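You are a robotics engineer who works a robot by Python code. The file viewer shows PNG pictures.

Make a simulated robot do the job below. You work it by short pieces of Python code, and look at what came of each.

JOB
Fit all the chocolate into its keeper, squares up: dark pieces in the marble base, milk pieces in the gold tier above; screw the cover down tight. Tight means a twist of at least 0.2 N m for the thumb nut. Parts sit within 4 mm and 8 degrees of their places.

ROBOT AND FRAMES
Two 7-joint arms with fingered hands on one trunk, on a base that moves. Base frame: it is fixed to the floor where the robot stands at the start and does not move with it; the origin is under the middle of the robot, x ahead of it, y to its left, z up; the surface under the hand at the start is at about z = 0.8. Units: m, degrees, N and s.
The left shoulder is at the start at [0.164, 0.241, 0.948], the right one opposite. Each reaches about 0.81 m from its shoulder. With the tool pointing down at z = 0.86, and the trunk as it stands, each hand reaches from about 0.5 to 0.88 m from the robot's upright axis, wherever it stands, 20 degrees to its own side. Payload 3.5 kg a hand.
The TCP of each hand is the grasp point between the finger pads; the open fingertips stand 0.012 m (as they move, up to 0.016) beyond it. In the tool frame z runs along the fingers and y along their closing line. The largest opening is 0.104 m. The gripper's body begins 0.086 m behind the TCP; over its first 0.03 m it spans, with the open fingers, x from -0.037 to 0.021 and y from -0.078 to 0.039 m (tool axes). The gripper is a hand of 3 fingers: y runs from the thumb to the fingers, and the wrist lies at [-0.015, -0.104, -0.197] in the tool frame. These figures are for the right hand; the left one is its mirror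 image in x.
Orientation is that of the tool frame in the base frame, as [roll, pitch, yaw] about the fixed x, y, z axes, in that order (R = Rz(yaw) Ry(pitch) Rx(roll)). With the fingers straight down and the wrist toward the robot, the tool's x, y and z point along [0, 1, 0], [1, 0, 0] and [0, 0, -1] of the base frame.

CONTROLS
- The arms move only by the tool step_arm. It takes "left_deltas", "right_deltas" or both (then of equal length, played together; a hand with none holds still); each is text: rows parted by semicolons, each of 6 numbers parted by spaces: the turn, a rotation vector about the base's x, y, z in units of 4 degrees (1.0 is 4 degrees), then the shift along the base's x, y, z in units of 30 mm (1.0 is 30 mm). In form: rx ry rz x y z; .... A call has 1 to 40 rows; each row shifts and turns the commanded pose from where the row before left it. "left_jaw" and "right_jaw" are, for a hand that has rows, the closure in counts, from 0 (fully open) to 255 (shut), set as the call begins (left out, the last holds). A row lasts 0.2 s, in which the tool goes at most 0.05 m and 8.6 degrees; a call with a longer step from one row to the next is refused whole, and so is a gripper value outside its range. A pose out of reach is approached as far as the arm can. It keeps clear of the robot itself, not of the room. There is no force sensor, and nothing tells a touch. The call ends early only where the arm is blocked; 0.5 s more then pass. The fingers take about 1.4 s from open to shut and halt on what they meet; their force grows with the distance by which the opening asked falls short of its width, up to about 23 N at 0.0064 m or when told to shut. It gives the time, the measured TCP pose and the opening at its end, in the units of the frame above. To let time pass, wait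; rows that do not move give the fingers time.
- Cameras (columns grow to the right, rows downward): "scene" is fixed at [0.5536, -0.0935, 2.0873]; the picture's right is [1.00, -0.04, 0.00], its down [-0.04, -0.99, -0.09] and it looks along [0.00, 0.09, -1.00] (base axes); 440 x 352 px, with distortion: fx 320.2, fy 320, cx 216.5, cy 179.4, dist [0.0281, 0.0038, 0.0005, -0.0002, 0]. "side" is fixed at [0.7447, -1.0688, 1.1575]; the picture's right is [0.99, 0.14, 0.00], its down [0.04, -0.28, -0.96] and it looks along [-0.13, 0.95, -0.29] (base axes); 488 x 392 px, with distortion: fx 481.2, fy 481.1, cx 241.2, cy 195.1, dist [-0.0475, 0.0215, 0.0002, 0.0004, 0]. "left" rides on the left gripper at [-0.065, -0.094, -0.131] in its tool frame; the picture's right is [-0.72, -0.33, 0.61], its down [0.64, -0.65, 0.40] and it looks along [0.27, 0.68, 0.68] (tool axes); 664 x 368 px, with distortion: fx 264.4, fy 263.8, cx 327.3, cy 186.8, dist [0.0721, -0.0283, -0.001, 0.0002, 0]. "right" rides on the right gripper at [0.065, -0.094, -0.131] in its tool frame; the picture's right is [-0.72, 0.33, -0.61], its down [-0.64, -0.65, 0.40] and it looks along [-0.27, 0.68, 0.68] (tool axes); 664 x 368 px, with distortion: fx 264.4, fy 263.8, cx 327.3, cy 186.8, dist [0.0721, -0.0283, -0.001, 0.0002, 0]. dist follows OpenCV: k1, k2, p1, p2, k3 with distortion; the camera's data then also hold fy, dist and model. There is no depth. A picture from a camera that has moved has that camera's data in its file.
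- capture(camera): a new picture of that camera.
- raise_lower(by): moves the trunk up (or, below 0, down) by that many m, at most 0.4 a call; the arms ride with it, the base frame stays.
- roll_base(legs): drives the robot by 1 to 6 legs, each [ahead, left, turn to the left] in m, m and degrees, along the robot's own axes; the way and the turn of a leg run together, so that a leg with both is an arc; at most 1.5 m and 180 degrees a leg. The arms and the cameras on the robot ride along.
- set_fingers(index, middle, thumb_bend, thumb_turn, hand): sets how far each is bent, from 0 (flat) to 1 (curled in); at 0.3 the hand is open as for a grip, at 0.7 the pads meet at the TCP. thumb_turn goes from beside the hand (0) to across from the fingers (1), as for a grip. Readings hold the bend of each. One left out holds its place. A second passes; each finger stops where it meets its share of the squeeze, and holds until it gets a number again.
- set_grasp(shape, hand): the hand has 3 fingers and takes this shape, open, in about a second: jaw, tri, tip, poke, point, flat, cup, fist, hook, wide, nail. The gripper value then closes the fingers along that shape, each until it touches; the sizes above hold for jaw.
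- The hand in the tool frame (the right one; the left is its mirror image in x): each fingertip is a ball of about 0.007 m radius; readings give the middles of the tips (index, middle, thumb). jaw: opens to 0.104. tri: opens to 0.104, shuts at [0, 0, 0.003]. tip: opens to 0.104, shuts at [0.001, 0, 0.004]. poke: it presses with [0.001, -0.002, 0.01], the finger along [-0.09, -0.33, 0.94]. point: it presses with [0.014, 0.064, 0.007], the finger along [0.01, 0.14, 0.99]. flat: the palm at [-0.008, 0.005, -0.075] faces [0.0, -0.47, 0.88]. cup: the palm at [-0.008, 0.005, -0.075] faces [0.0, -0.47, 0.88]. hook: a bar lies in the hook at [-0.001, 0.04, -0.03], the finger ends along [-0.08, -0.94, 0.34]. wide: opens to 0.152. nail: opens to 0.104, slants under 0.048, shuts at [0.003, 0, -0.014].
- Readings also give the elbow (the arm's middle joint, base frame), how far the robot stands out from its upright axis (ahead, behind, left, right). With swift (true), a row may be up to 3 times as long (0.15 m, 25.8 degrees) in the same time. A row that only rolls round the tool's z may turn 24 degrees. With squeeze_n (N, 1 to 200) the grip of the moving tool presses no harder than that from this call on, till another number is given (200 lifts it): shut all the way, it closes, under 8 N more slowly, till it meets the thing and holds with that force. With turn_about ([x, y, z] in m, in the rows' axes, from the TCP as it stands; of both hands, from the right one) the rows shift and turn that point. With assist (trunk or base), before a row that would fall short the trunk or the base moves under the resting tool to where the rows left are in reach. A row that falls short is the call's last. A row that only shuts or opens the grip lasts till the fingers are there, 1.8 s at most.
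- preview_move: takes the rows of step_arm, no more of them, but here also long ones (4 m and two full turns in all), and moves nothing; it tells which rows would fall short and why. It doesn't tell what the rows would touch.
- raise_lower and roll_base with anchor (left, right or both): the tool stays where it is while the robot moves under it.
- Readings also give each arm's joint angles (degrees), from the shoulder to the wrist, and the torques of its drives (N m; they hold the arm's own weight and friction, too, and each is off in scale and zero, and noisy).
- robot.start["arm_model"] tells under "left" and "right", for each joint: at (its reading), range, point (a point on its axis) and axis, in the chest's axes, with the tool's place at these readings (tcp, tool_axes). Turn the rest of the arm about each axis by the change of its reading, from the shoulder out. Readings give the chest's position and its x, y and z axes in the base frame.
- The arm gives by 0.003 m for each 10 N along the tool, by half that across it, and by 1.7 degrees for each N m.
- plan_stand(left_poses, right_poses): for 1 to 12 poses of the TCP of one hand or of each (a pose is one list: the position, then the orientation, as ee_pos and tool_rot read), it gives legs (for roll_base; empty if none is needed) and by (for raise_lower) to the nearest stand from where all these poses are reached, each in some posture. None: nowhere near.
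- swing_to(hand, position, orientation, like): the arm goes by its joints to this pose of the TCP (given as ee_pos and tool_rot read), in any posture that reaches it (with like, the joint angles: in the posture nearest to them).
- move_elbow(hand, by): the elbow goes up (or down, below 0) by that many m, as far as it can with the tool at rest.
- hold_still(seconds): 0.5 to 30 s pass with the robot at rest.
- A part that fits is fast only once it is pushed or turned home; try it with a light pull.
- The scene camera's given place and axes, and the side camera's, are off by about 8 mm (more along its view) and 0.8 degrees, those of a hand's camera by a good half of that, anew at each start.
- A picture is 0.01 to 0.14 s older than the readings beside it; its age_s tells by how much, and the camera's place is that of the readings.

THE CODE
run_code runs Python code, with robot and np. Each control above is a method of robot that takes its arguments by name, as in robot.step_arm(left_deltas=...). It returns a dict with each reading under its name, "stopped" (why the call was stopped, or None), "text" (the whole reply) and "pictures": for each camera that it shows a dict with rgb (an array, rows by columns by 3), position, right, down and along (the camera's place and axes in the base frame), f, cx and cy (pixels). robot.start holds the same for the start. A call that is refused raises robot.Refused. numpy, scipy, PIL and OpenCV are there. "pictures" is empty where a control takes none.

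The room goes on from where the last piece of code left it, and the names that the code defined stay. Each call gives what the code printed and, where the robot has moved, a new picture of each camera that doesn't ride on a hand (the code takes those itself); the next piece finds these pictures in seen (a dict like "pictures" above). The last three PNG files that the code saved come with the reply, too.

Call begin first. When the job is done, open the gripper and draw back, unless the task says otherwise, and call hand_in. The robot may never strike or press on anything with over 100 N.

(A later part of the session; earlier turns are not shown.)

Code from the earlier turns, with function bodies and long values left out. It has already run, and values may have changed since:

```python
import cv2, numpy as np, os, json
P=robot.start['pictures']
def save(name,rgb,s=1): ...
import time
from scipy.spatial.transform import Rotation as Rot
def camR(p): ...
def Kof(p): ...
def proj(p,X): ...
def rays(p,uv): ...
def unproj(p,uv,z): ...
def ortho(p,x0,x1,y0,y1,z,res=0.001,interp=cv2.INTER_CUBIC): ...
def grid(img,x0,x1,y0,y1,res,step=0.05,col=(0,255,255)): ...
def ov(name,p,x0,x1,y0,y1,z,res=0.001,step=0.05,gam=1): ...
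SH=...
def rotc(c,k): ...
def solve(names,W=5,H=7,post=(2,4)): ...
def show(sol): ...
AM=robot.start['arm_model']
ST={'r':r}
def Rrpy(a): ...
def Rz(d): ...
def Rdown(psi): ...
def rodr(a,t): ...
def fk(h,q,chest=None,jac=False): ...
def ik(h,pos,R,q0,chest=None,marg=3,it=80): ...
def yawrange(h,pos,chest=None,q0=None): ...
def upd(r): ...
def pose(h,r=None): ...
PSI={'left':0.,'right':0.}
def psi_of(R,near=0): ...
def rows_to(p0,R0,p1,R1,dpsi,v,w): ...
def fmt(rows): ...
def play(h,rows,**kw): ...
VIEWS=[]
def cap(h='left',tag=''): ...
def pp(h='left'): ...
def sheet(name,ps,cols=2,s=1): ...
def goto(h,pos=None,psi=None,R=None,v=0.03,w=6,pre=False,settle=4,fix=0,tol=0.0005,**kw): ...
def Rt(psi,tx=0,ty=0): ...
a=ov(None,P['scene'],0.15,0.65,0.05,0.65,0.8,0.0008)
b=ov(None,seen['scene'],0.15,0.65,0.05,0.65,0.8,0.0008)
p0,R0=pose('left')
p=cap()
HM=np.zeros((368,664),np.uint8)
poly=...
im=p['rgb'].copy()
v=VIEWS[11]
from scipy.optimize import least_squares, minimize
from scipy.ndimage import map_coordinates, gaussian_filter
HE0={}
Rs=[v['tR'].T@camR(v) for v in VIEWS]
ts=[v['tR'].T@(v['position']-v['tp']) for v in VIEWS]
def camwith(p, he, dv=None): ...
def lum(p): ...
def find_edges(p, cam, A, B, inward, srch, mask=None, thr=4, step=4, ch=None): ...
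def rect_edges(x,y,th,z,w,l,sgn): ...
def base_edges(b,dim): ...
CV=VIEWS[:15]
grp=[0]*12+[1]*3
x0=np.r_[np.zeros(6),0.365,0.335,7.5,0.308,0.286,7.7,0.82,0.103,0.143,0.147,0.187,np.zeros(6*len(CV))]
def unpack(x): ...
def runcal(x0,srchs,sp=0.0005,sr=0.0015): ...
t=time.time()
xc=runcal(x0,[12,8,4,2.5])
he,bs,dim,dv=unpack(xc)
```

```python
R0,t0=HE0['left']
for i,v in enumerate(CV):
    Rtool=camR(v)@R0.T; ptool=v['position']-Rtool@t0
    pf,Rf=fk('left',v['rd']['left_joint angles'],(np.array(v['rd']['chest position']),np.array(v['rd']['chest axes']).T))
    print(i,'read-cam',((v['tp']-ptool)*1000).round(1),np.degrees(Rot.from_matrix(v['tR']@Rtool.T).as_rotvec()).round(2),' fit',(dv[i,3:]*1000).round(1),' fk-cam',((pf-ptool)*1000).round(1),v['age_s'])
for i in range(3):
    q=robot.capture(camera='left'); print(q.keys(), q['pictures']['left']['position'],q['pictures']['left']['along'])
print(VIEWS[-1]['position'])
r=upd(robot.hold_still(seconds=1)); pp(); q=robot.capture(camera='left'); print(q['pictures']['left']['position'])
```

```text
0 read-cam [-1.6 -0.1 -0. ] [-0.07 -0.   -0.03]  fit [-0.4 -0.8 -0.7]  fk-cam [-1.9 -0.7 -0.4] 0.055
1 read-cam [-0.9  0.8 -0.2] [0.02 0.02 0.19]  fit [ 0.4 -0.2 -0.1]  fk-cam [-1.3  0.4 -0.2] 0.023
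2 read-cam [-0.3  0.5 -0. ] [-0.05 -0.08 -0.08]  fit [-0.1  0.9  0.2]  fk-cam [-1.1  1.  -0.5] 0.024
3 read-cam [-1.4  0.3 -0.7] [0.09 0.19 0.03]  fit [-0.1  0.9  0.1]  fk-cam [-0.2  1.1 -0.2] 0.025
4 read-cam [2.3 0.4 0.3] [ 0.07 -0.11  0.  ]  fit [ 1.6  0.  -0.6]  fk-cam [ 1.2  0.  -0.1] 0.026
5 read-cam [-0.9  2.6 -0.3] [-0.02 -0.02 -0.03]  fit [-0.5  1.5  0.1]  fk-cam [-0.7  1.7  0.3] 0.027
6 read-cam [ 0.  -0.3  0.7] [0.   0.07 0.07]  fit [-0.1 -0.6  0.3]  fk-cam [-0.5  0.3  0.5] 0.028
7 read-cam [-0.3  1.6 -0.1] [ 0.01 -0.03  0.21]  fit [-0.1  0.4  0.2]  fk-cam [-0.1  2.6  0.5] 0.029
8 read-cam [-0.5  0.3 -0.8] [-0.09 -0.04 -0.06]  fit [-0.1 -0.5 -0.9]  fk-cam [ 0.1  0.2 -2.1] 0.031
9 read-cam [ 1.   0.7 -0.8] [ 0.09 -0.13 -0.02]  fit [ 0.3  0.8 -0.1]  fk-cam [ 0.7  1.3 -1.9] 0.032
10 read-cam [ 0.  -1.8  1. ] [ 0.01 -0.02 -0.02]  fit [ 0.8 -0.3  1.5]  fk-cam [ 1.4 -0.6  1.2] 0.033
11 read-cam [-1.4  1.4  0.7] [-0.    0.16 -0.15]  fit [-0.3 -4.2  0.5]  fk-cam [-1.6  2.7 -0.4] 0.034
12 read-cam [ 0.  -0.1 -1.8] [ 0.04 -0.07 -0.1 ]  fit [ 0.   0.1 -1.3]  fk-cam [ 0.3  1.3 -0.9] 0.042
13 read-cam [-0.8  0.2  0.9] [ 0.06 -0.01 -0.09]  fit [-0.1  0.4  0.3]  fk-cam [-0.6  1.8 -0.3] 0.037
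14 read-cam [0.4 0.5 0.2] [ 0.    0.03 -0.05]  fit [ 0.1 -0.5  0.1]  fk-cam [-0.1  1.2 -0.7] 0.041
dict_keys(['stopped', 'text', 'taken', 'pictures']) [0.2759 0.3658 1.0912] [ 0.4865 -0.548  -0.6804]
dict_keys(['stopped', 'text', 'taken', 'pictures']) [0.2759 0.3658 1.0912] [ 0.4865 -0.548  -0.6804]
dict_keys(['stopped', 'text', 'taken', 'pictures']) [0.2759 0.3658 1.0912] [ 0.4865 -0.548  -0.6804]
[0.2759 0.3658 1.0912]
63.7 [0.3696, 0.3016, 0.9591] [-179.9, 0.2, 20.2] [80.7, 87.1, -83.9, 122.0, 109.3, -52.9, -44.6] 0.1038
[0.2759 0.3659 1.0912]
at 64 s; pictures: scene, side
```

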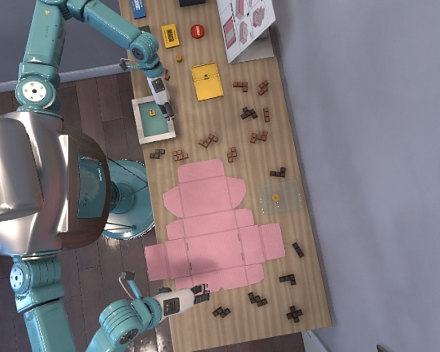

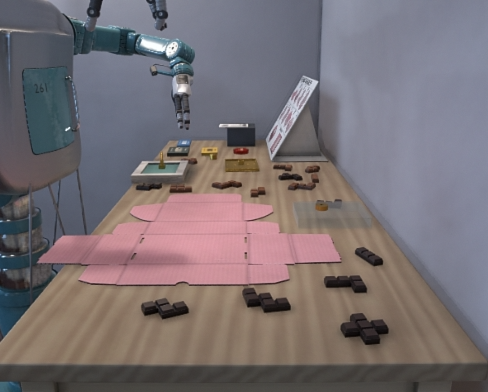

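```python
def toolpose(p):
    R0,t0=HE0[p['h']]
    Rtool=camR(p)@R0.T; ptool=p['position']-Rtool@t0
    return (ptool+p['tp'])/2,Rtool
def camwith(p,he=None,dv=None):
    R0,t0=HE0[p['h']]
    if he is None: he=HE[p['h']]
    ptool,Rtool=toolpose(p)
    if dv is not None:
        Rtool=Rot.from_rotvec(dv[:3]).as_matrix()@Rtool; ptool=ptool+dv[3:]
    Rc=Rtool@R0@Rot.from_rotvec(he[:3]).as_matrix(); q=dict(p)
    q['position']=ptool+Rtool@(t0+he[3:]); q['right'],q['down'],q['along']=Rc.T; q['TP']=ptool; q['TR']=Rtool
    return q
x0=xc.copy(); x0[17:]=0
xc=runcal(x0,[3,2,2],sp=0.0004,sr=0.0007)
he,bs,dim,dv=unpack(xc); HE={'left':he.copy()}
print(np.degrees(he[:3]),he[3:]*1000,bs,dim); print(np.c_[np.degrees(dv[:,:3]),dv[:,3:]*1000].round(2))
CC=[camwith(v,he,dv[i]) for i,v in enumerate(CV)]
def crop(p,X,r=50,s=6,gam=0.7):
    u=proj(p,np.array(X,float)); M=np.array([[1/s,0,u[0]-r],[0,1/s,u[1]-r]])
    o=cv2.warpAffine(np.ascontiguousarray(p['rgb']),M,(int(2*r*s),int(2*r*s)),flags=cv2.INTER_CUBIC|cv2.WARP_INVERSE_MAP)
    return (255*(o/255.)**gam).astype(np.uint8)
sheet('a.png',[crop(CC[2],(0.35,0.48,0.803),55),crop(CC[1],(0.35,0.48,0.803),55),crop(CC[5],(0.32,0.135,0.803),55),crop(CC[8],(0.41,0.13,0.803),55)])
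```

```text
3 [0.07, 0.09, 0.08, 0.08, 0.05, 0.09, 0.05, 0.11, 0.08, 0.06, 0.05, 0.06, 0.07, 0.08, 0.06]
2 [0.09, 0.07, 0.08, 0.07, 0.06, 0.09, 0.06, 0.11, 0.08, 0.07, 0.06, 0.05, 0.07, 0.09, 0.05]
2 [0.1, 0.07, 0.08, 0.08, 0.06, 0.09, 0.06, 0.11, 0.08, 0.07, 0.06, 0.05, 0.07, 0.09, 0.05]
[-0.2739  0.4557  0.2705] [0.1084 0.4583 2.4249] [array([0.3623, 0.3351, 7.6479]), array([0.3053, 0.2878, 9.1801])] [0.8266 0.1007 0.1407 0.1456 0.1855]
[[-0.01 -0.    0.02 -0.01 -0.63 -0.21]
 [ 0.   -0.01  0.02  0.18 -0.15 -0.05]
 [-0.    0.   -0.02 -0.43  0.24  0.01]
 [ 0.02  0.   -0.01  0.14  0.54  0.35]
 [-0.01 -0.    0.01  0.37 -0.5  -0.68]
 [ 0.    0.   -0.02  0.05  0.19  0.15]
 [-0.01  0.01  0.02 -0.28 -0.39  0.04]
 [ 0.    0.    0.09 -0.18  0.14  0.23]
 [-0.02 -0.   -0.03  0.15 -0.41 -0.77]
 [ 0.   -0.   -0.01 -0.12  0.79 -0.09]
 [-0.   -0.01 -0.02  0.57  0.14  1.02]
 [-0.   -0.01 -0.05 -0.36  0.03  0.1 ]
 [-0.    0.    0.    0.18 -0.04  0.15]
 [ 0.01 -0.   -0.01 -0.09  0.3  -0.08]
 [-0.01  0.    0.01 -0.08 -0.23 -0.18]]
at 64 s; pictures: a.png
```

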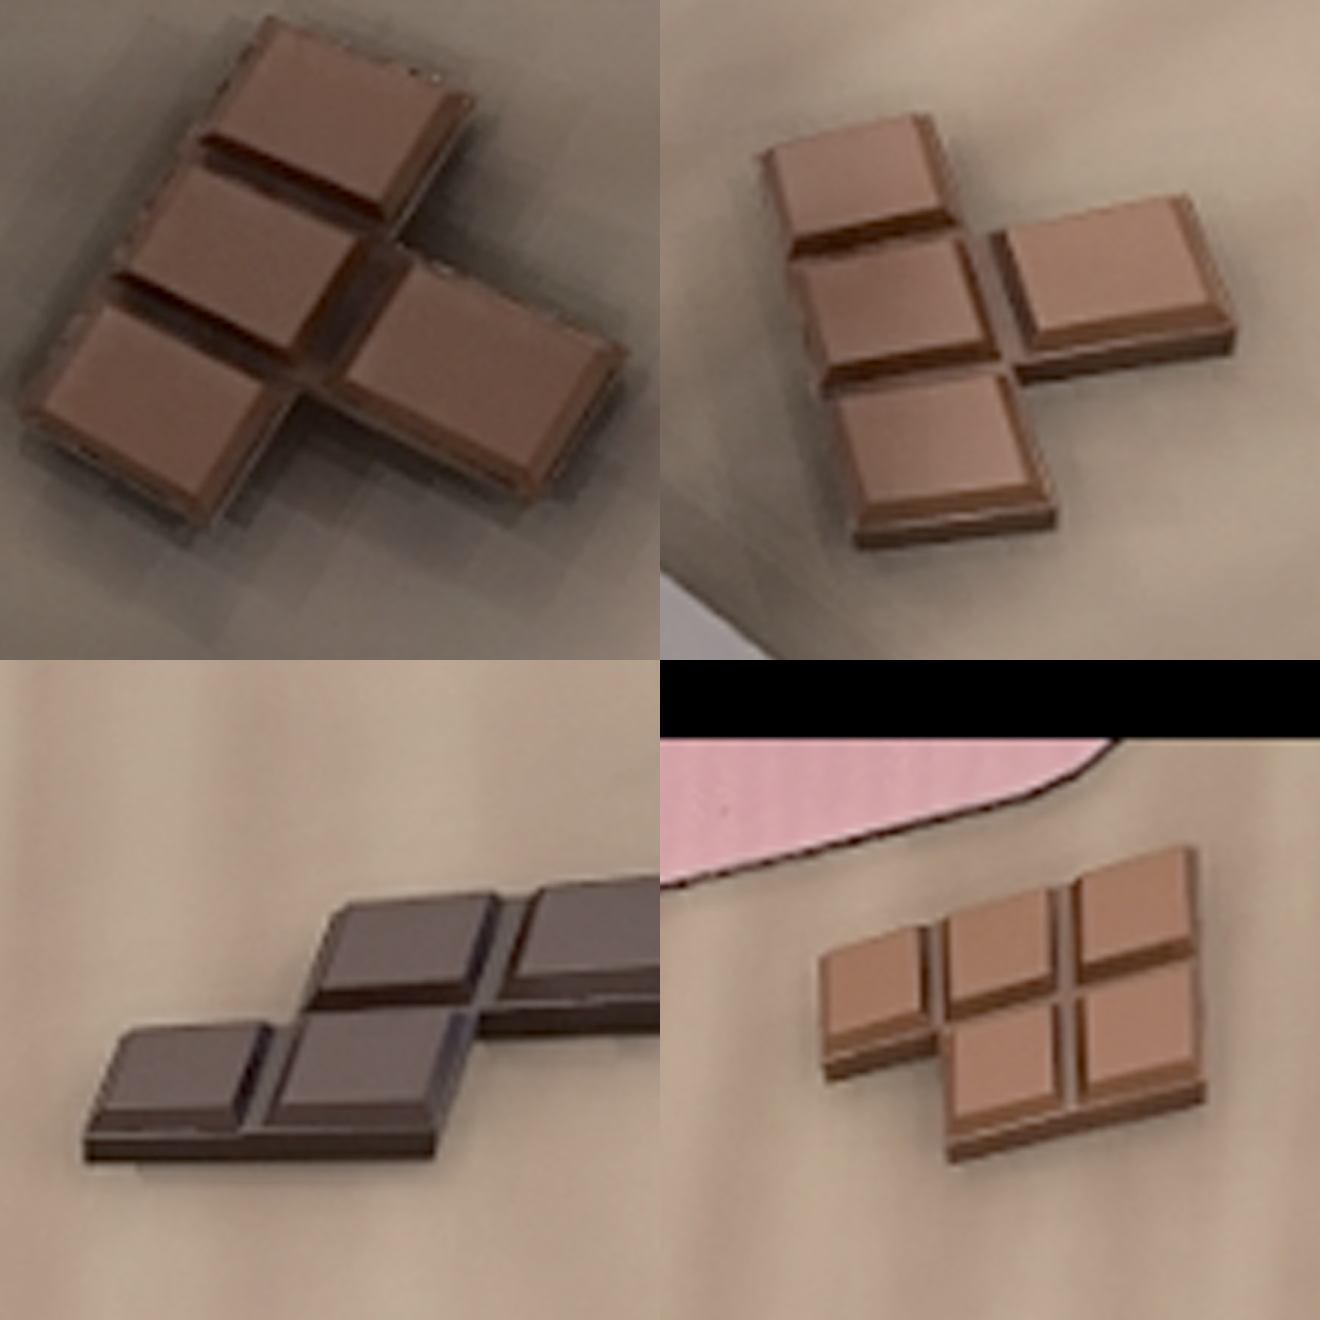

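```python
GEO=dict(c=0.02,g=0.0005,h1=0.005,a1=0.009,a2=0.0072,h2=0.009)
DIRS=[(1,0),(0,1),(-1,0),(0,-1)]
def piece_faces(cells,G):
    c,g,h1,a1,a2,h2=[G[k] for k in('c','g','h1','a1','a2','h2')]; S=set(cells); F=[]; hh=c/2
    for (x,y) in cells:
        for k,(dx,dy) in enumerate(DIRS):
            if (x+dx,y+dy) in S: continue
            ends=[]
            for s in(-1,1):
                tx,ty=-dy*s,dx*s
                e=hh-g if (x+tx,y+ty) not in S else (hh+g if (x+tx+dx,y+ty+dy) in S else hh)
                ends.append((x*c+dx*(hh-g)+tx*e,y*c+dy*(hh-g)+ty*e))
            (ax,ay),(bx,by)=ends
            F.append(([(ax,ay,0),(bx,by,0),(bx,by,h1),(ax,ay,h1)],(dx,dy,0),0,k,(x*c,y*c)))
    for (x,y) in cells:
        for w,l in((0,0),(1,0),(0,1),(1,1)):
            if all((x+i,y+j) in S for i in range(w+1) for j in range(l+1)):
                x0,x1,y0,y1=x*c-hh+g,(x+w)*c+hh-g,y*c-hh+g,(y+l)*c+hh-g
                F.append(([(x0,y0,h1),(x1,y0,h1),(x1,y1,h1),(x0,y1,h1)],(0,0,1),1,4,(0,0)))
    for i,(x,y) in enumerate(cells):
        for k,(dx,dy) in enumerate(DIRS):
            v=[(x*c+a*(dx-s*dy),y*c+a*(dy+s*dx),h) for a,s,h in((a1,-1,h1),(a1,1,h1),(a2,1,h2),(a2,-1,h2))]
            F.append((v,(dx*(h2-h1),dy*(h2-h1),a1-a2),2,5+k,(x*c,y*c)))
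        F.append(([(x*c+a2*a,y*c+a2*b,h2) for a,b in((-1,-1),(1,-1),(1,1),(-1,1))],(0,0,1),2,9+i,(x*c,y*c)))
    return dict(V=np.array([f[0] for f in F],float),N=np.array([f[1] for f in F],float),lay=np.array([f[2] for f in F]),cl=np.array([f[3] for f in F]),cen=np.array([f[4]+(0,) for f in F],float))
SS=6
def labels(cam,M,R,t,box):
    u0,v0,w,h=box; V=M['V']@R.T+t; N=M['N']@R.T
    vis=((cam['position']-V[:,0])*N).sum(1)>0
    uv=((proj(cam,V)-[u0,v0]+0.5)*SS-0.5); uv=np.round(np.clip(uv,-3e3,3e3)*16).astype(np.int32)
    d=np.linalg.norm(M['cen']@R.T+t-cam['position'],axis=1)
    L=np.zeros((h*SS,w*SS),np.uint8)
    for i in np.lexsort((-d,M['lay'])):
        if vis[i]: cv2.fillConvexPoly(L,uv[i],int(M['cl'][i])+1,8,4)
    return L
PSF={'left':0.5,'right':1.0}
def down(a,box,sig): return cv2.GaussianBlur(cv2.resize(a,(box[2],box[3]),interpolation=cv2.INTER_AREA),(0,0),sig)
class Term:
    def __init__(s,cam,M,R,t,mask=None,marg=4,extra=0,other=None):
        s.cam=cam; uv=proj(cam,M['V']@R.T+t).reshape(-1,2); H,W=cam['rgb'].shape[:2]
        a=np.maximum(np.floor(uv.min(0))-marg-4,0).astype(int); b=np.minimum(np.ceil(uv.max(0))+marg+5,[W,H]).astype(int)
        s.ok=(b-a).min()>8 and uv.min()>-5000
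        if not s.ok: return
        s.box=box=(a[0],a[1],b[0]-a[0],b[1]-a[1]); s.sig=np.hypot(PSF.get(cam.get('h'),0.7),extra)
        I=(cam['rgb'][a[1]:b[1],a[0]:b[0]].astype(np.float32)/255)**0.7*255
        s.I=cv2.GaussianBlur(I,(0,0),extra) if extra else I
        L=labels(cam,M,R,t,box); s.n=int(M['cl'].max())+2
        C=np.stack([down((L==k).astype(np.float32),box,s.sig) for k in range(s.n)],-1)
        fg=1-C[...,0]; reg=cv2.dilate((fg>0.5).astype(np.uint8),cv2.getStructuringElement(cv2.MORPH_ELLIPSE,(2*marg+1,2*marg+1)))>0
        n0=reg.sum()
        if mask is not None: reg&=mask[a[1]:b[1],a[0]:b[0]]==0
        s.reg=reg; s.ok=reg.sum()>max(60,0.25*n0)
        if not s.ok: return
        # background: smooth fill from the ring round the piece
        wb=((C[...,0]>0.97)&((mask[a[1]:b[1],a[0]:b[0]]==0) if mask is not None else True)).astype(np.float32)
        sg=2.5+extra*2
        s.B=(cv2.GaussianBlur(s.I*wb[...,None],(0,0),sg)+1e-4*(s.I*wb[...,None]).sum((0,1))/max(wb.sum(),1))/(cv2.GaussianBlur(wb,(0,0),sg)+1e-4)[...,None]
        A=C[reg][:,1:]; y=s.I[reg]-C[reg][:,:1]*s.B[reg]; mu=np.median(s.I[reg&(fg>0.9)],0) if (reg&(fg>0.9)).any() else np.zeros(3)
        w=np.ones(len(A))
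        for _ in range(2):
            Aw=A*w[:,None]; col=np.linalg.solve(Aw.T@A+0.3*np.eye(s.n-1),Aw.T@y+0.3*mu[None]); w=1/(1+((A@col-y)**2).mean(1)/100)
        s.lut=np.zeros((256,4),np.float32); s.lut[1:s.n,:3]=np.clip(col,0,255); s.lut[0,3]=1
    def img(s,M,R,t):
        o=down(s.lut[labels(s.cam,M,R,t,s.box)],s.box,s.sig); return o[...,:3]+o[...,3:]*s.B
    def res(s,M,R,t): return (s.img(M,R,t)-s.I)[s.reg].ravel()
def gnfit(f,x,steps,cams,masks,sched=(2,2,1,1,0,0,0),prior=None,verbose=False):
    # f(x,i)->(M,R,t) for camera i
    x=np.array(x,float); steps=np.array(steps,float); xs=x.copy()
    for extra in sched:
        T=[Term(c,*f(x,i),mask=masks[i],marg=3+int(2*extra),extra=extra) for i,c in enumerate(cams)]
        ids=[i for i,t in enumerate(T) if t.ok]
        if not ids: return x,99
        ev=lambda x: np.concatenate([T[i].res(*f(x,i)) for i in ids])
        r=ev(x); k=1+extra
        J=np.stack([(ev(x+k*np.eye(len(x))[j]*steps)-ev(x-k*np.eye(len(x))[j]*steps))/(2*k) for j in range(len(x))],1)
        w=1/(1+(r/12)**2); H=(J*w[:,None]).T@J; g=(J*w[:,None]).T@r
        if prior is not None:
            Pw=np.diag((steps/np.array(prior))**2*400); H=H+Pw; g=g+Pw@((x-xs)/steps)
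        d=-np.linalg.solve(H+1e-3*np.diag(np.diag(H))+1e-6*np.eye(len(x)),g)
        cost=lambda r: np.log1p((r/12)**2).sum()
        best=min([(cost(r),0)]+[(cost(ev(x+a*d*steps)),a) for a in(1,2,4)])
        x=x+best[1]*d*steps
        if verbose: print(extra,x,np.sqrt((r**2).mean()))
    return x,float(np.sqrt((r**2).mean()))
def overlay(cam,M,R,t,s=6,r=None,col=(0,255,0),gam=0.6):
    V=M['V']@R.T+t; N=M['N']@R.T; vis=((cam['position']-V[:,0])*N).sum(1)>0
    uv=proj(cam,V); c=(uv.reshape(-1,2).min(0)+uv.reshape(-1,2).max(0))/2
    if r is None: r=np.ptp(uv.reshape(-1,2),axis=0).max()/2+8
    s=220/r
    o=cv2.warpAffine(np.ascontiguousarray(cam['rgb']),np.array([[1/s,0,c[0]-r],[0,1/s,c[1]-r]]),(440,440),flags=cv2.INTER_CUBIC|cv2.WARP_INVERSE_MAP)
    o=(255*(o/255.)**gam).astype(np.uint8)
    for i in np.where(vis&((M['lay']==0)|(M['cl']>=9)))[0]:
        cv2.polylines(o,[np.round((uv[i]-c+r)*s*16).astype(np.int32)],True,col,1,cv2.LINE_AA,4)
    return o
PM={n:piece_faces(SH[n],GEO) for n in SH}
ZT=0.802
PP={'mT':[0.347,0.478,-27],'dS':[0.301,0.134,4],'mP':[0.393,0.123,11],'mS5':[0.500,0.182,-31]}
ims=[]
t=time.time()
for n,vs in(('mT',[1,2]),('dS',[3,4,5,8,9]),('mP',[4,5,8,9]),('mS5',[5,6,8])):
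    x,e=gnfit(lambda x,i:(PM[n],Rz(x[2]),np.array([x[0],x[1],x[3]])),PP[n]+[ZT],[2e-4,2e-4,0.4,2e-4],[CC[i] for i in vs],[HM]*9,sched=(3,3,2,2,1,1,0,0))
    print(n,x,e); PP[n]=list(x[:3]); ims+=[overlay(CC[i],PM[n],Rz(x[2]),np.array([x[0],x[1],x[3]])) for i in vs[:2]]
print(time.time()-t); sheet('a.png',ims,4)
```

```text
mT [  0.3448   0.4723 -27.7704   0.8049] 10.62214469909668
dS [ 0.2927  0.1381 -6.5109  0.8037] 15.198797225952148
mP [ 0.3887  0.1242 12.5008  0.8038] 11.78353214263916
mS5 [  0.4923   0.1865 -35.1372   0.8053] 10.879387855529785
9.808065176010132
at 64 s; pictures: a.png
```

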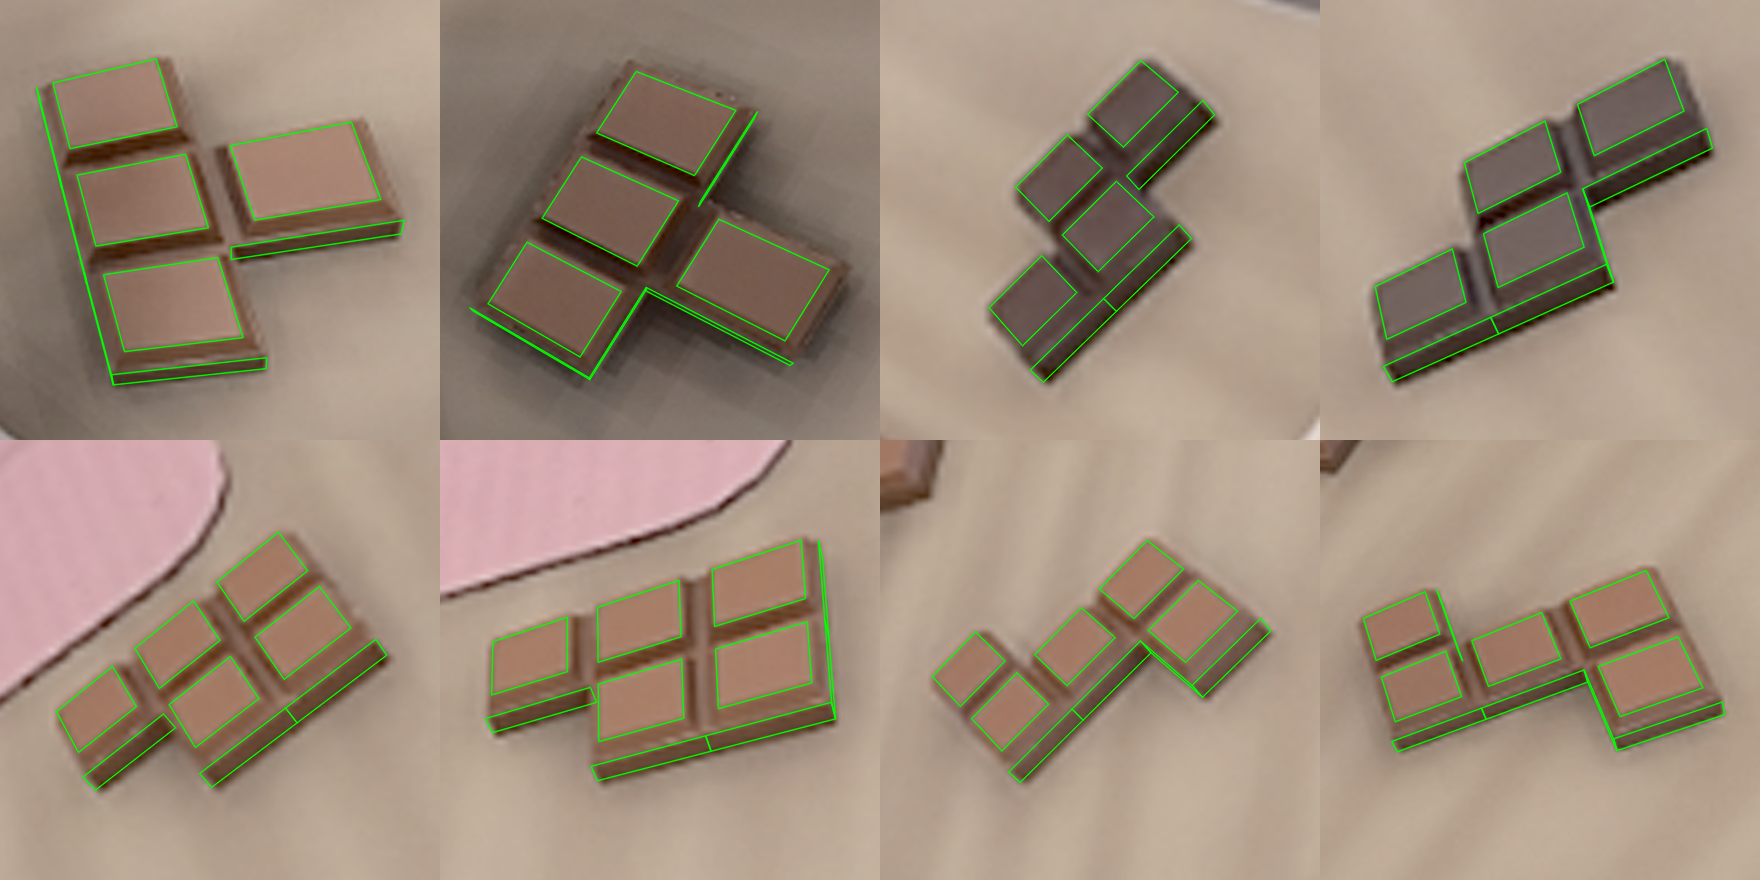

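```python
sets=[('mT',[1,2]),('dS',[3,4,5,8,9]),('mP',[4,5,8,9]),('mS5',[5,6,8])]
cams=[CC[i] for n,vs in sets for i in vs]; own=[k for k,(n,vs) in enumerate(sets) for i in vs]
keys=['c','g','h1','a1','a2','h2']
def f(x,i):
    k=own[i]; G=dict(zip(keys,x[:6])); q=x[7+3*k:10+3*k]
    return piece_faces(SH[sets[k][0]],G),Rz(q[2]),np.array([q[0],q[1],x[6]])
x=np.r_[[GEO[k] for k in keys],0.804,np.concatenate([PP[n] for n,_ in sets])]
t=time.time()
x,e=gnfit(f,x,[1e-4,1e-4,2e-4,1e-4,1e-4,2e-4,2e-4]+[2e-4,2e-4,0.4]*4,cams,[HM]*20,sched=(0,0,0,0))
print(time.time()-t,x[:7]*1000,e)
sheet('a.png',[overlay(cams[i],*f(x,i)) for i in(0,1,4,5,7,9,11,12)],4)
xg=x
# post corners from the enlarged crops of views 11 and 12
def tobase(X,b): return (np.asarray(X)-[b[0],b[1],0])@Rz(b[2])
def ray_in_base(i,uv):
    b=bs[grp[i]]; return tobase(CC[i]['position'],b),rays(CC[i],uv)[0]@Rz(b[2])
def tri(rs):
    A=sum(np.eye(3)-np.outer(d,d) for o,d in rs); b=sum((np.eye(3)-np.outer(d,d))@o for o,d in rs); return np.linalg.solve(A,b)
c12=lambda u,v:((u+.5)/5-.5+400,(v+.5)/5-.5); c11=lambda u,v:((u+.5)/5-.5+330,(v+.5)/5-.5+150)
def hit_y(i,uv,y):
    o,d=ray_in_base(i,uv); return o+d*(y-o[1])/d[1]
for nm,a,b,y in[('blk bot1',(815,613),(483,590),.0295),('blk bot2',(1018,465),(562,517),.0295),('blk top1',(738,572),(441,553),.0295),('blk top2',(932,422),(525,480),.0295),('neck top1',(660,464),(401,473),.025),('neck top2',(746,385),(441,436),.025),('neck bot1',(755,510),(445,515),.025),('neck bot2',(845,432),(487,480),.025),('tip',(480,298),(317,352),.02)]:
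    print(nm,hit_y(12,c12(*a),y),hit_y(11,c11(*b),y))
print('table',hit_y(11,c11(1340,562),0.0928),'seam',hit_y(11,c11(1292,485),0.0928),'floor',hit_y(11,c11(455,170),-0.0704),hit_y(12,c12(303,430),-0.0704))
```

```text
12.172715187072754 [ 20.0142   0.5175   7.286    8.8066   7.457   11.6305 801.0023] 8.330160140991211
blk bot1 [0.0091 0.0295 0.8204] [0.0088 0.0295 0.8202]
blk bot2 [-0.0095  0.0295  0.8208] [-0.0095  0.0295  0.8212]
blk top1 [0.0086 0.0295 0.8317] [0.009  0.0295 0.832 ]
blk top2 [-0.0094  0.0295  0.832 ] [-0.0096  0.0295  0.8321]
neck top1 [0.0042 0.025  0.8454] [0.0043 0.025  0.8459]
neck top2 [-0.0045  0.025   0.8459] [-0.0049  0.025   0.8462]
neck bot1 [0.0043 0.025  0.8326] [0.0043 0.025  0.8333]
neck bot2 [-0.0047  0.025   0.8334] [-0.005   0.025   0.8331]
tip [-0.0002  0.02    0.8711] [-0.0003  0.02    0.8712]
table [-0.0716  0.0928  0.8038] seam [-0.0721  0.0928  0.8196] floor [-0.0482 -0.0704  0.8208] [ 0.0503 -0.0704  0.8204]
at 64 s; pictures: a.png
```

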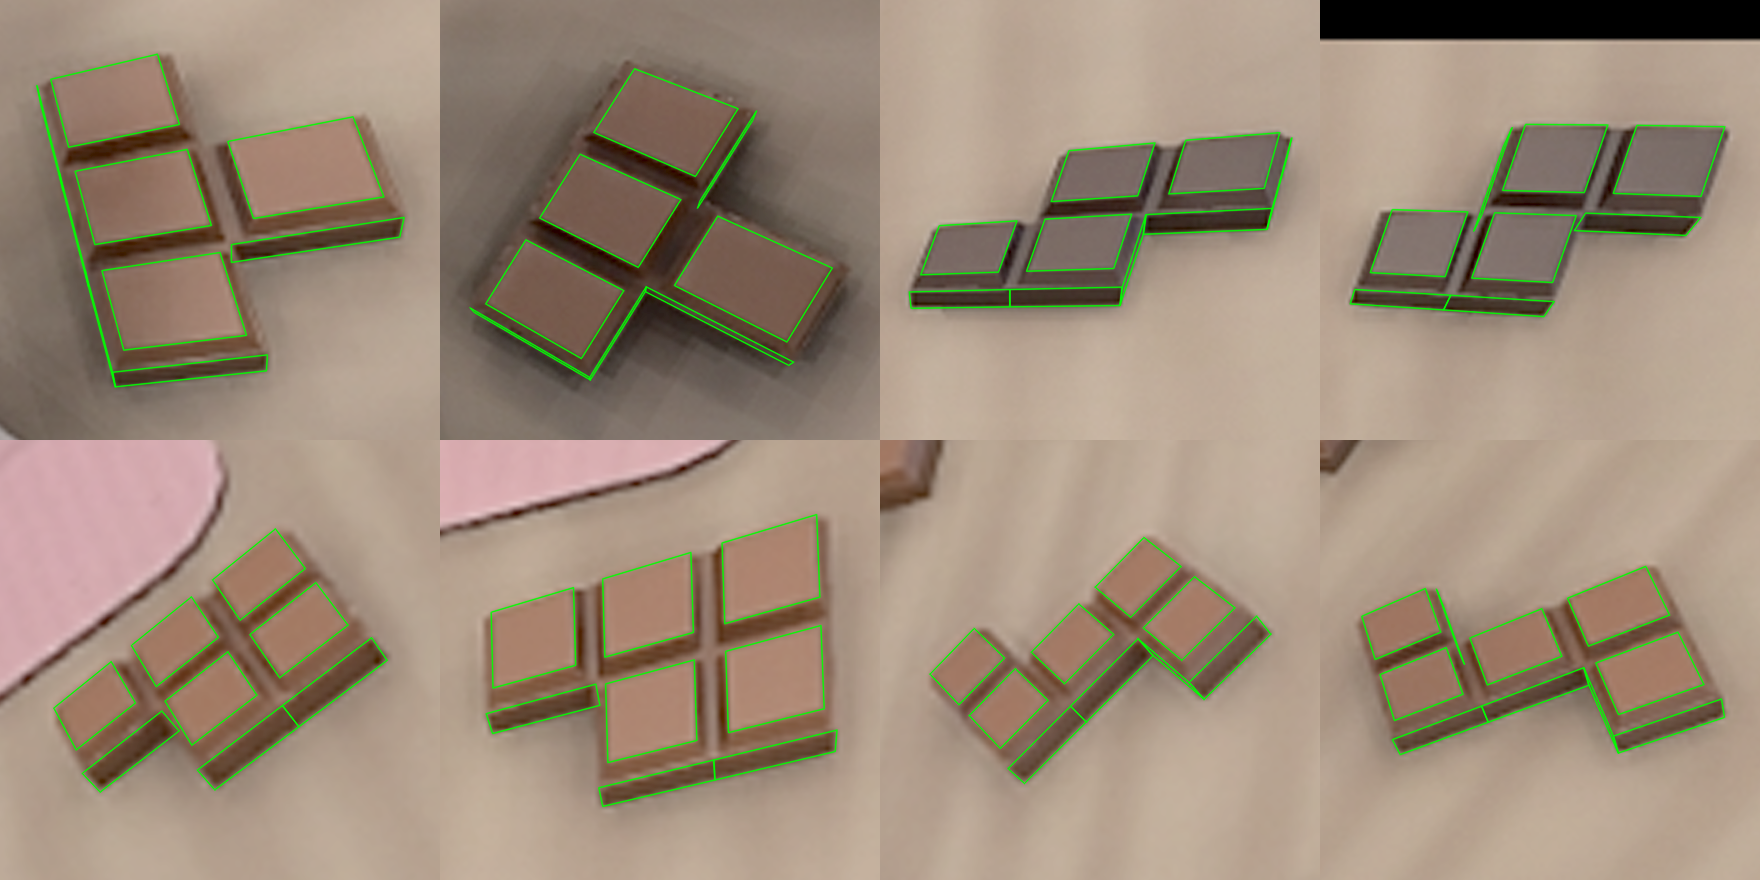

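```python
GEO=dict(c=0.02,g=0.0005,h1=0.007,a1=0.0088,a2=0.00745,h2=0.0113); ZT=0.8013
PM={n:piece_faces(SH[n],GEO) for n in SH}
qa=np.array(VIEWS[11]['rd']['left_joint angles']); qb=np.array(VIEWS[12]['rd']['left_joint angles'])
tips=np.array(ST['r']['left_fingertips'])
for s in np.linspace(0,1,6):
    p,R=fk('left',qa+(qb-qa)*s); print(s,p,(tips@R.T+p).round(3).tolist())
pa,Ra=VIEWS[11]['tp'],VIEWS[11]['tR']; rows=rows_to(pa,Ra,np.array([0.40,0.38,0.91]),Rt(-60,-20,25),-60-psi_of(Ra,-90),0.03,6)
print(len(rows)); q=qa.copy(); p,R=pa.copy(),Ra.copy()
for rw in rows:
    p=p+rw[3:]*0.03; R=Rot.from_rotvec(np.radians(rw[:3]*4)).as_matrix()@R
    q,ok=ik('left',p,R,q,marg=0); print(q.round(),ok)
print(os.listdir('pics'))
```

```text
0.0 [0.387  0.4032 0.9215] [[0.38, 0.35, 0.943], [0.398, 0.348, 0.943], [0.387, 0.456, 0.895]]
0.2 [0.4057 0.3954 0.9244] [[0.401, 0.34, 0.942], [0.418, 0.339, 0.944], [0.405, 0.45, 0.901]]
0.4 [0.4154 0.3912 0.9244] [[0.414, 0.335, 0.939], [0.431, 0.336, 0.943], [0.412, 0.446, 0.903]]
0.6000000000000001 [0.4174 0.3893 0.9215] [[0.422, 0.333, 0.935], [0.439, 0.336, 0.94], [0.409, 0.444, 0.901]]
0.8 [0.4126 0.3872 0.9158] [[0.425, 0.332, 0.929], [0.44, 0.337, 0.936], [0.397, 0.44, 0.895]]
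1.0 [0.4018 0.3814 0.9076] [[0.422, 0.329, 0.921], [0.436, 0.336, 0.929], [0.379, 0.431, 0.886]]
10
[  49.   79.  -61.   78.  148.  -79. -109.] True
[  47.   82.  -61.   83.  150.  -72. -109.] True
[  45.   86.  -62.   88.  152.  -65. -110.] True
[  44.   89.  -63.   92.  154.  -58. -112.] True
[  42.   91.  -64.   97.  157.  -51. -115.] True
[  41.   94.  -65.  101.  161.  -44. -118.] True
[  46.   96.  -72.  105.  164.  -37. -122.] True
[  66.   97.  -92.  109.  164.  -31. -124.] True
[  81.   99. -107.  112.  164.  -25. -126.] True
[  94.  101. -120.  115.  164.  -19. -128.] True
['001_scene.png', '054_left.png', '032_left.json', '064_side.png', '060_left.json', '070_left.json', '074_left.png', '070_left.png', '068_left.json', '044_left.png', '024_left.png', '010_side.png', '063_left.json', '048_left.png', '069_side.png', '000_scene.png', '034_left.json', '071_left.png', '003_side.png', '010_scene.png', '028_side.png', '000_left.json', '063_left.png', '072_left.png', '000_left.png', '074_left.json', '008_left.png', '036_left.png', '030_left.png', '051_left.json', '021_left.json', '000_scene.json', '064_side.json', '044_left.json', '001_side.png', '001_side.json', '003_side.json', '075_side.json', '018_left.png', '010_side.json', '008_left.json', '003_scene.json', '072_left.json', '075_scene.json', '003_scene.png', '000_right.png', '032_left.png', '040_left.png', '028_side.json', '068_left.png', '057_left.json', '069_scene.json', '048_left.json', '042_left.png', '009_left.json', '034_left.png', '028_scene.json', '045_scene.png', '028_scene.png', '018_left.json', '040_left.json', '024_left.json', '064_scene.json', '075_scene.png', '075_side.png', '054_left.json', '042_left.json', '057_left.png', '051_left.png', '030_left.json', '045_scene.json', '038_left.json', '045_side.png',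 '027_left.png', '071_left.json', '010_scene.json', '009_left.png', '064_scene.png', '000_side.json', '038_left.png', '036_left.json', '027_left.json', '069_scene.png', '021_left.png', '069_side.json', '001_scene.json', '060_left.png', '000_right.json', '000_side.png', '045_side.json']
at 64 s; pictures: none, as the robot has not moved
```

```python
def simrows(h,rows,q=None,pR=None):
    q=np.array(ST['r'][h+'_joint angles'] if q is None else q,float); p,R=fk(h,q)
    lo,hi=np.array(AM[h]['range']).T; worst=0; okall=True; marg=999
    for rw in rows:
        if not np.any(rw): continue
        p=p+rw[3:]*0.03; R=Rot.from_rotvec(np.radians(rw[:3]*4)).as_matrix()@R
        q2,ok=ik(h,p,R,q,marg=0,it=30); worst=max(worst,np.abs(q2-q).max()); q=q2; okall&=ok; marg=min(marg,np.minimum(q-lo,hi-q).min())
    return okall,worst,marg,q
class Unsafe(Exception): pass
def goto(h,pos=None,psi=None,R=None,v=0.025,w=5,pre=False,settle=4,force=False,**kw):
    p0,R0=pose(h); c=psi_of(R0,PSI[h])
    if pos is None: pos=p0
    pos=np.array(pos,float)
    if psi is None: psi=c if R is None else psi_of(R,c)
    if R is None: R=Rdown(psi)
    rows=rows_to(p0,R0,pos,R,psi-c,v,w)
    ok,worst,marg,q=simrows(h,rows)
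    if pre: return ok,round(worst,1),round(marg,1),q.round(),robot.preview_move(**{h+'_deltas':fmt(rows[:40])})['text'].split('\n')[0]
    if (not ok or worst>12) and not force: raise Unsafe(str((ok,worst,marg,q.round())))
    r=play(h,rows+[np.zeros(6)]*settle,**kw)
    p,Rn=pose(h); e=np.linalg.norm(p-pos); ea=np.degrees(Rot.from_matrix(Rn@R.T).magnitude())
    if e>0.004 or ea>1.5: print('goto err',h,(p-pos).round(4),round(ea,1))
    return r
def rel(h,d=(0,0,0),rv=(0,0,0),v=0.01,w=4,settle=4,**kw):
    d=np.array(d,float); rv=np.array(rv,float); n=int(max(1,np.ceil(np.linalg.norm(d)/v),np.ceil(np.linalg.norm(rv)/w)))
    return play(h,[np.r_[rv/4/n,d/0.03/n]]*n+[np.zeros(6)]*settle,**kw)
def jaw(h,val,n=2,**kw): return play(h,[np.zeros(6)]*n,**{h+'_jaw':int(val)},**kw)
goto('left',(0.50,0.25,0.98),-70); pp()
ps=[]
for shp in('jaw','tri','tip','nail'):
    upd(robot.set_grasp(shape=shp,hand='left'))
    for j in(120,160,205):
        r=jaw('left',j,6); print(shp,j,r['left_width'],r['left_bend'],r['left_fingertips'])
    ps.append(cap()); ps[-1]['side']=robot.capture(camera='side')['pictures']['side']
sheet('l.png',ps)
```

```text
65.8 [0.5005, 0.2479, 0.9784] [179.8, -0.3, 19.7] [88.7, 61.0, -84.3, 96.8, 109.0, -58.8, -41.4] 0.1038
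jaw 120 0.054 [0.49, 0.49, 0.5, 1.0] [[-0.0063, 0.0338, 0.0033], [0.011, 0.0355, 0.004], [-0.0007, -0.035, 0.0031]]
jaw 160 0.0393 [0.55, 0.55, 0.55, 1.0] [[-0.0052, 0.0259, 0.0041], [0.0112, 0.0272, 0.0044], [0.0, -0.0269, 0.0033]]
jaw 205 0.0198 [0.63, 0.62, 0.62, 1.0] [[-0.0059, 0.0172, 0.0037], [0.0108, 0.0166, 0.0041], [0.0008, -0.0172, 0.003]]
tri 120 0.0552 [0.48, 0.49, 0.48, 1.0] [[-0.0085, 0.0356, 0.0036], [0.0095, 0.0337, 0.0038], [-0.001, -0.0349, 0.0028]]
tri 160 0.037 [0.55, 0.55, 0.57, 1.0] [[-0.0088, 0.0262, 0.0041], [0.0092, 0.0263, 0.0044], [0.0007, -0.0267, 0.0035]]
tri 205 0.0196 [0.62, 0.62, 0.63, 1.0] [[-0.0088, 0.0168, 0.004], [0.0095, 0.0167, 0.0035], [-0.0001, -0.018, 0.003]]
tip 120 0.0551 [0.48, 0.93, 0.49, 1.0] [[0.0003, 0.0351, 0.0038], [0.0085, -0.004, -0.0472], [0.0002, -0.0362, 0.0029]]
tip 160 0.04 [0.55, 0.93, 0.55, 1.0] [[-0.0017, 0.0252, 0.0042], [0.0085, -0.004, -0.0472], [-0.0004, -0.0275, 0.0031]]
tip 205 0.018 [0.62, 0.93, 0.63, 1.0] [[0.0, 0.0171, 0.0041], [0.0085, -0.004, -0.0472], [0.0004, -0.0182, 0.0025]]
nail 120 0.055 [0.54, 0.93, 0.38, 1.0] [[-0.0001, 0.0348, -0.0086], [0.0085, -0.004, -0.0472], [0.0008, -0.0352, -0.0101]]
nail 160 0.0384 [0.65, 0.93, 0.45, 1.0] [[-0.001, 0.0271, -0.0138], [0.0085, -0.004, -0.0472], [-0.0011, -0.0276, -0.0149]]
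nail 205 0.0209 [0.72, 0.93, 0.5, 1.0] [[-0.0011, 0.0173, -0.0135], [0.0085, -0.004, -0.0472], [-0.0029, -0.0175, -0.0151]]
at 96 s; pictures: scene, side, l.png
```

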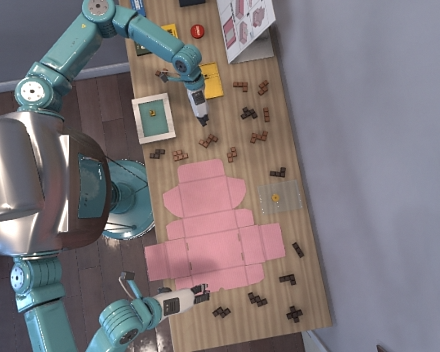

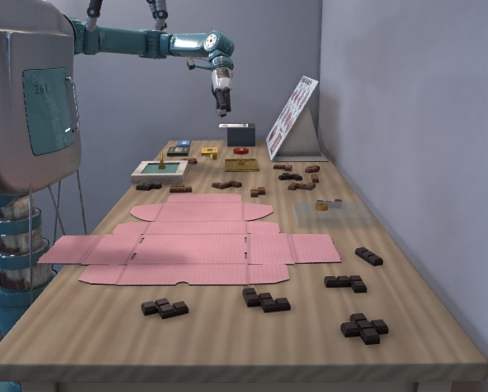

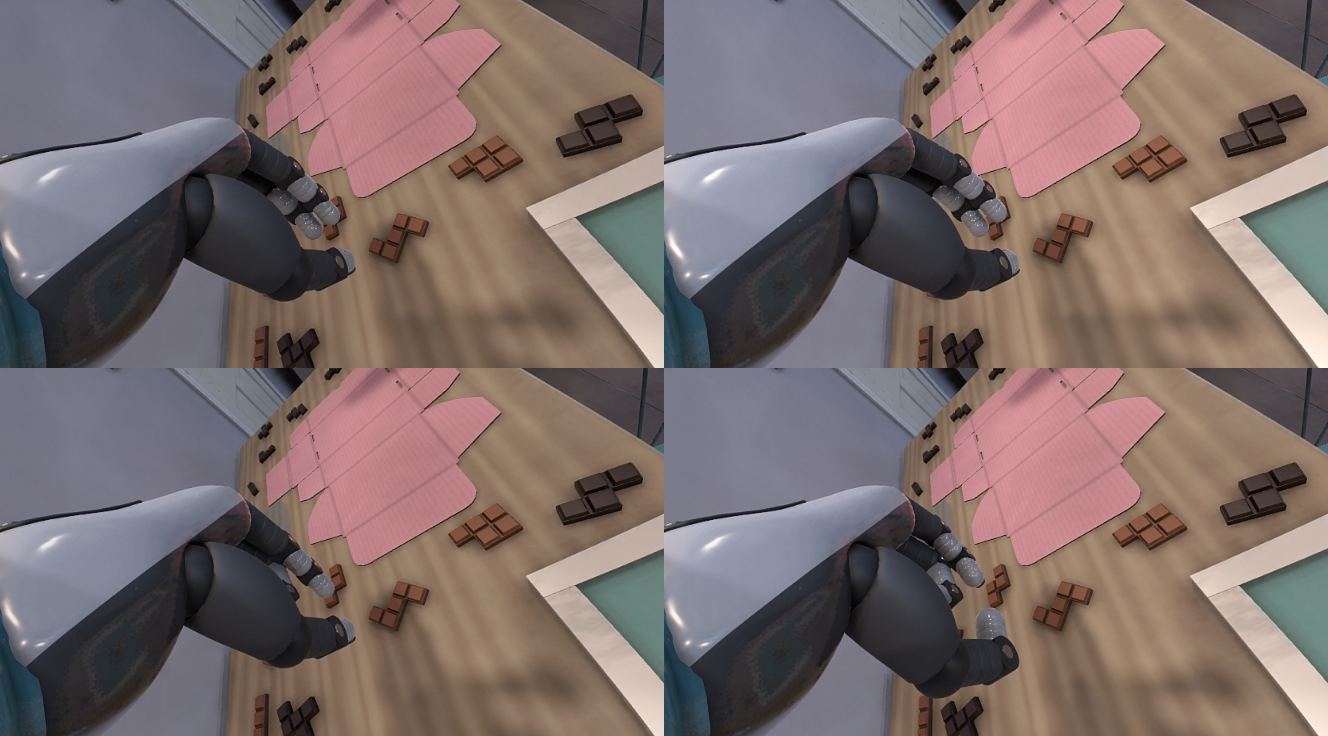

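```python
upd(robot.set_grasp(shape='tri',hand='left')); jaw('left',205,4)
print(goto('left',(0.52,0.20,1.02),0,pre=True))
goto('left',(0.52,0.20,1.02),0); pp()
Rr=Rt(60,-40,0)
print(goto('right',(0.56,-0.03,1.06),60,Rr,pre=True))
print(ST['r']['right_joint angles'])
```

```text
(True, np.float64(8.6), np.float64(26.5), array([ 98.,  51., -89., 117.,  57., -77.,  70.]), 'every row is in reach')
102.9 [0.5169, 0.2006, 1.0207] [180.0, 0.2, 89.9] [98.5, 51.6, -89.2, 117.8, 57.1, -76.8, 69.9] 0.0197
(True, np.float64(19.7), np.float64(0.9), array([ 110.,   41., -119.,  102., -100.,   -9., -165.]), 'every row is in reach')
[126.3, 68.1, -83.5, 118.6, -93.0, 90.6, -129.8]
at 103 s; pictures: scene, side
```

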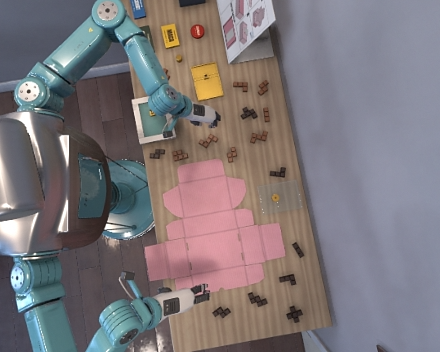

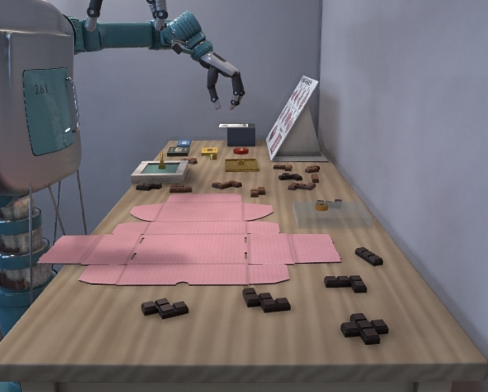

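```python
HE0['right']=(pose('right',robot.start)[1].T@camR(P['right']),np.array([0.065,-0.094,-0.131])); HE['right']=np.zeros(6)
print(goto('right',(0.55,-0.02,1.07),45,Rt(45,-15,0),pre=True))
goto('right',(0.55,-0.02,1.07),45,Rt(45,-15,0)); pp('right')
p=cap('right'); save('r.png',p['rgb'],2)
def planeview(cam,O,U,V,ur,vr,res):
    us=np.arange(ur[0],ur[1],res); vs=np.arange(vr[1],vr[0],-res); A,B=np.meshgrid(us,vs)
    uv=proj(cam,O+A[...,None]*U+B[...,None]*V).astype(np.float32)
    o=cv2.remap(np.ascontiguousarray(cam['rgb']),uv[...,0],uv[...,1],cv2.INTER_CUBIC)
    return grid((255*(o/255.)**0.7).astype(np.uint8),ur[0],ur[1],vr[0],vr[1],res,0.01)
lp,lR=pose('left'); save('a.png',planeview(camwith(p),lp,lR[:,1],-lR[:,2],(-0.08,0.07),(-0.03,0.12),0.00017))
```

```text
(True, np.float64(3.7), np.float64(23.5), array([ 102.,   34.,  -91.,  104., -113.,   45., -144.]), 'every row is in reach')
106.6 [0.5529, -0.0215, 1.0696] [164.9, -0.3, 135.2] [101.5, 34.8, -90.3, 103.5, -112.5, 44.7, -145.4] 0.1037
at 107 s; pictures: scene, side, r.png, a.png
```

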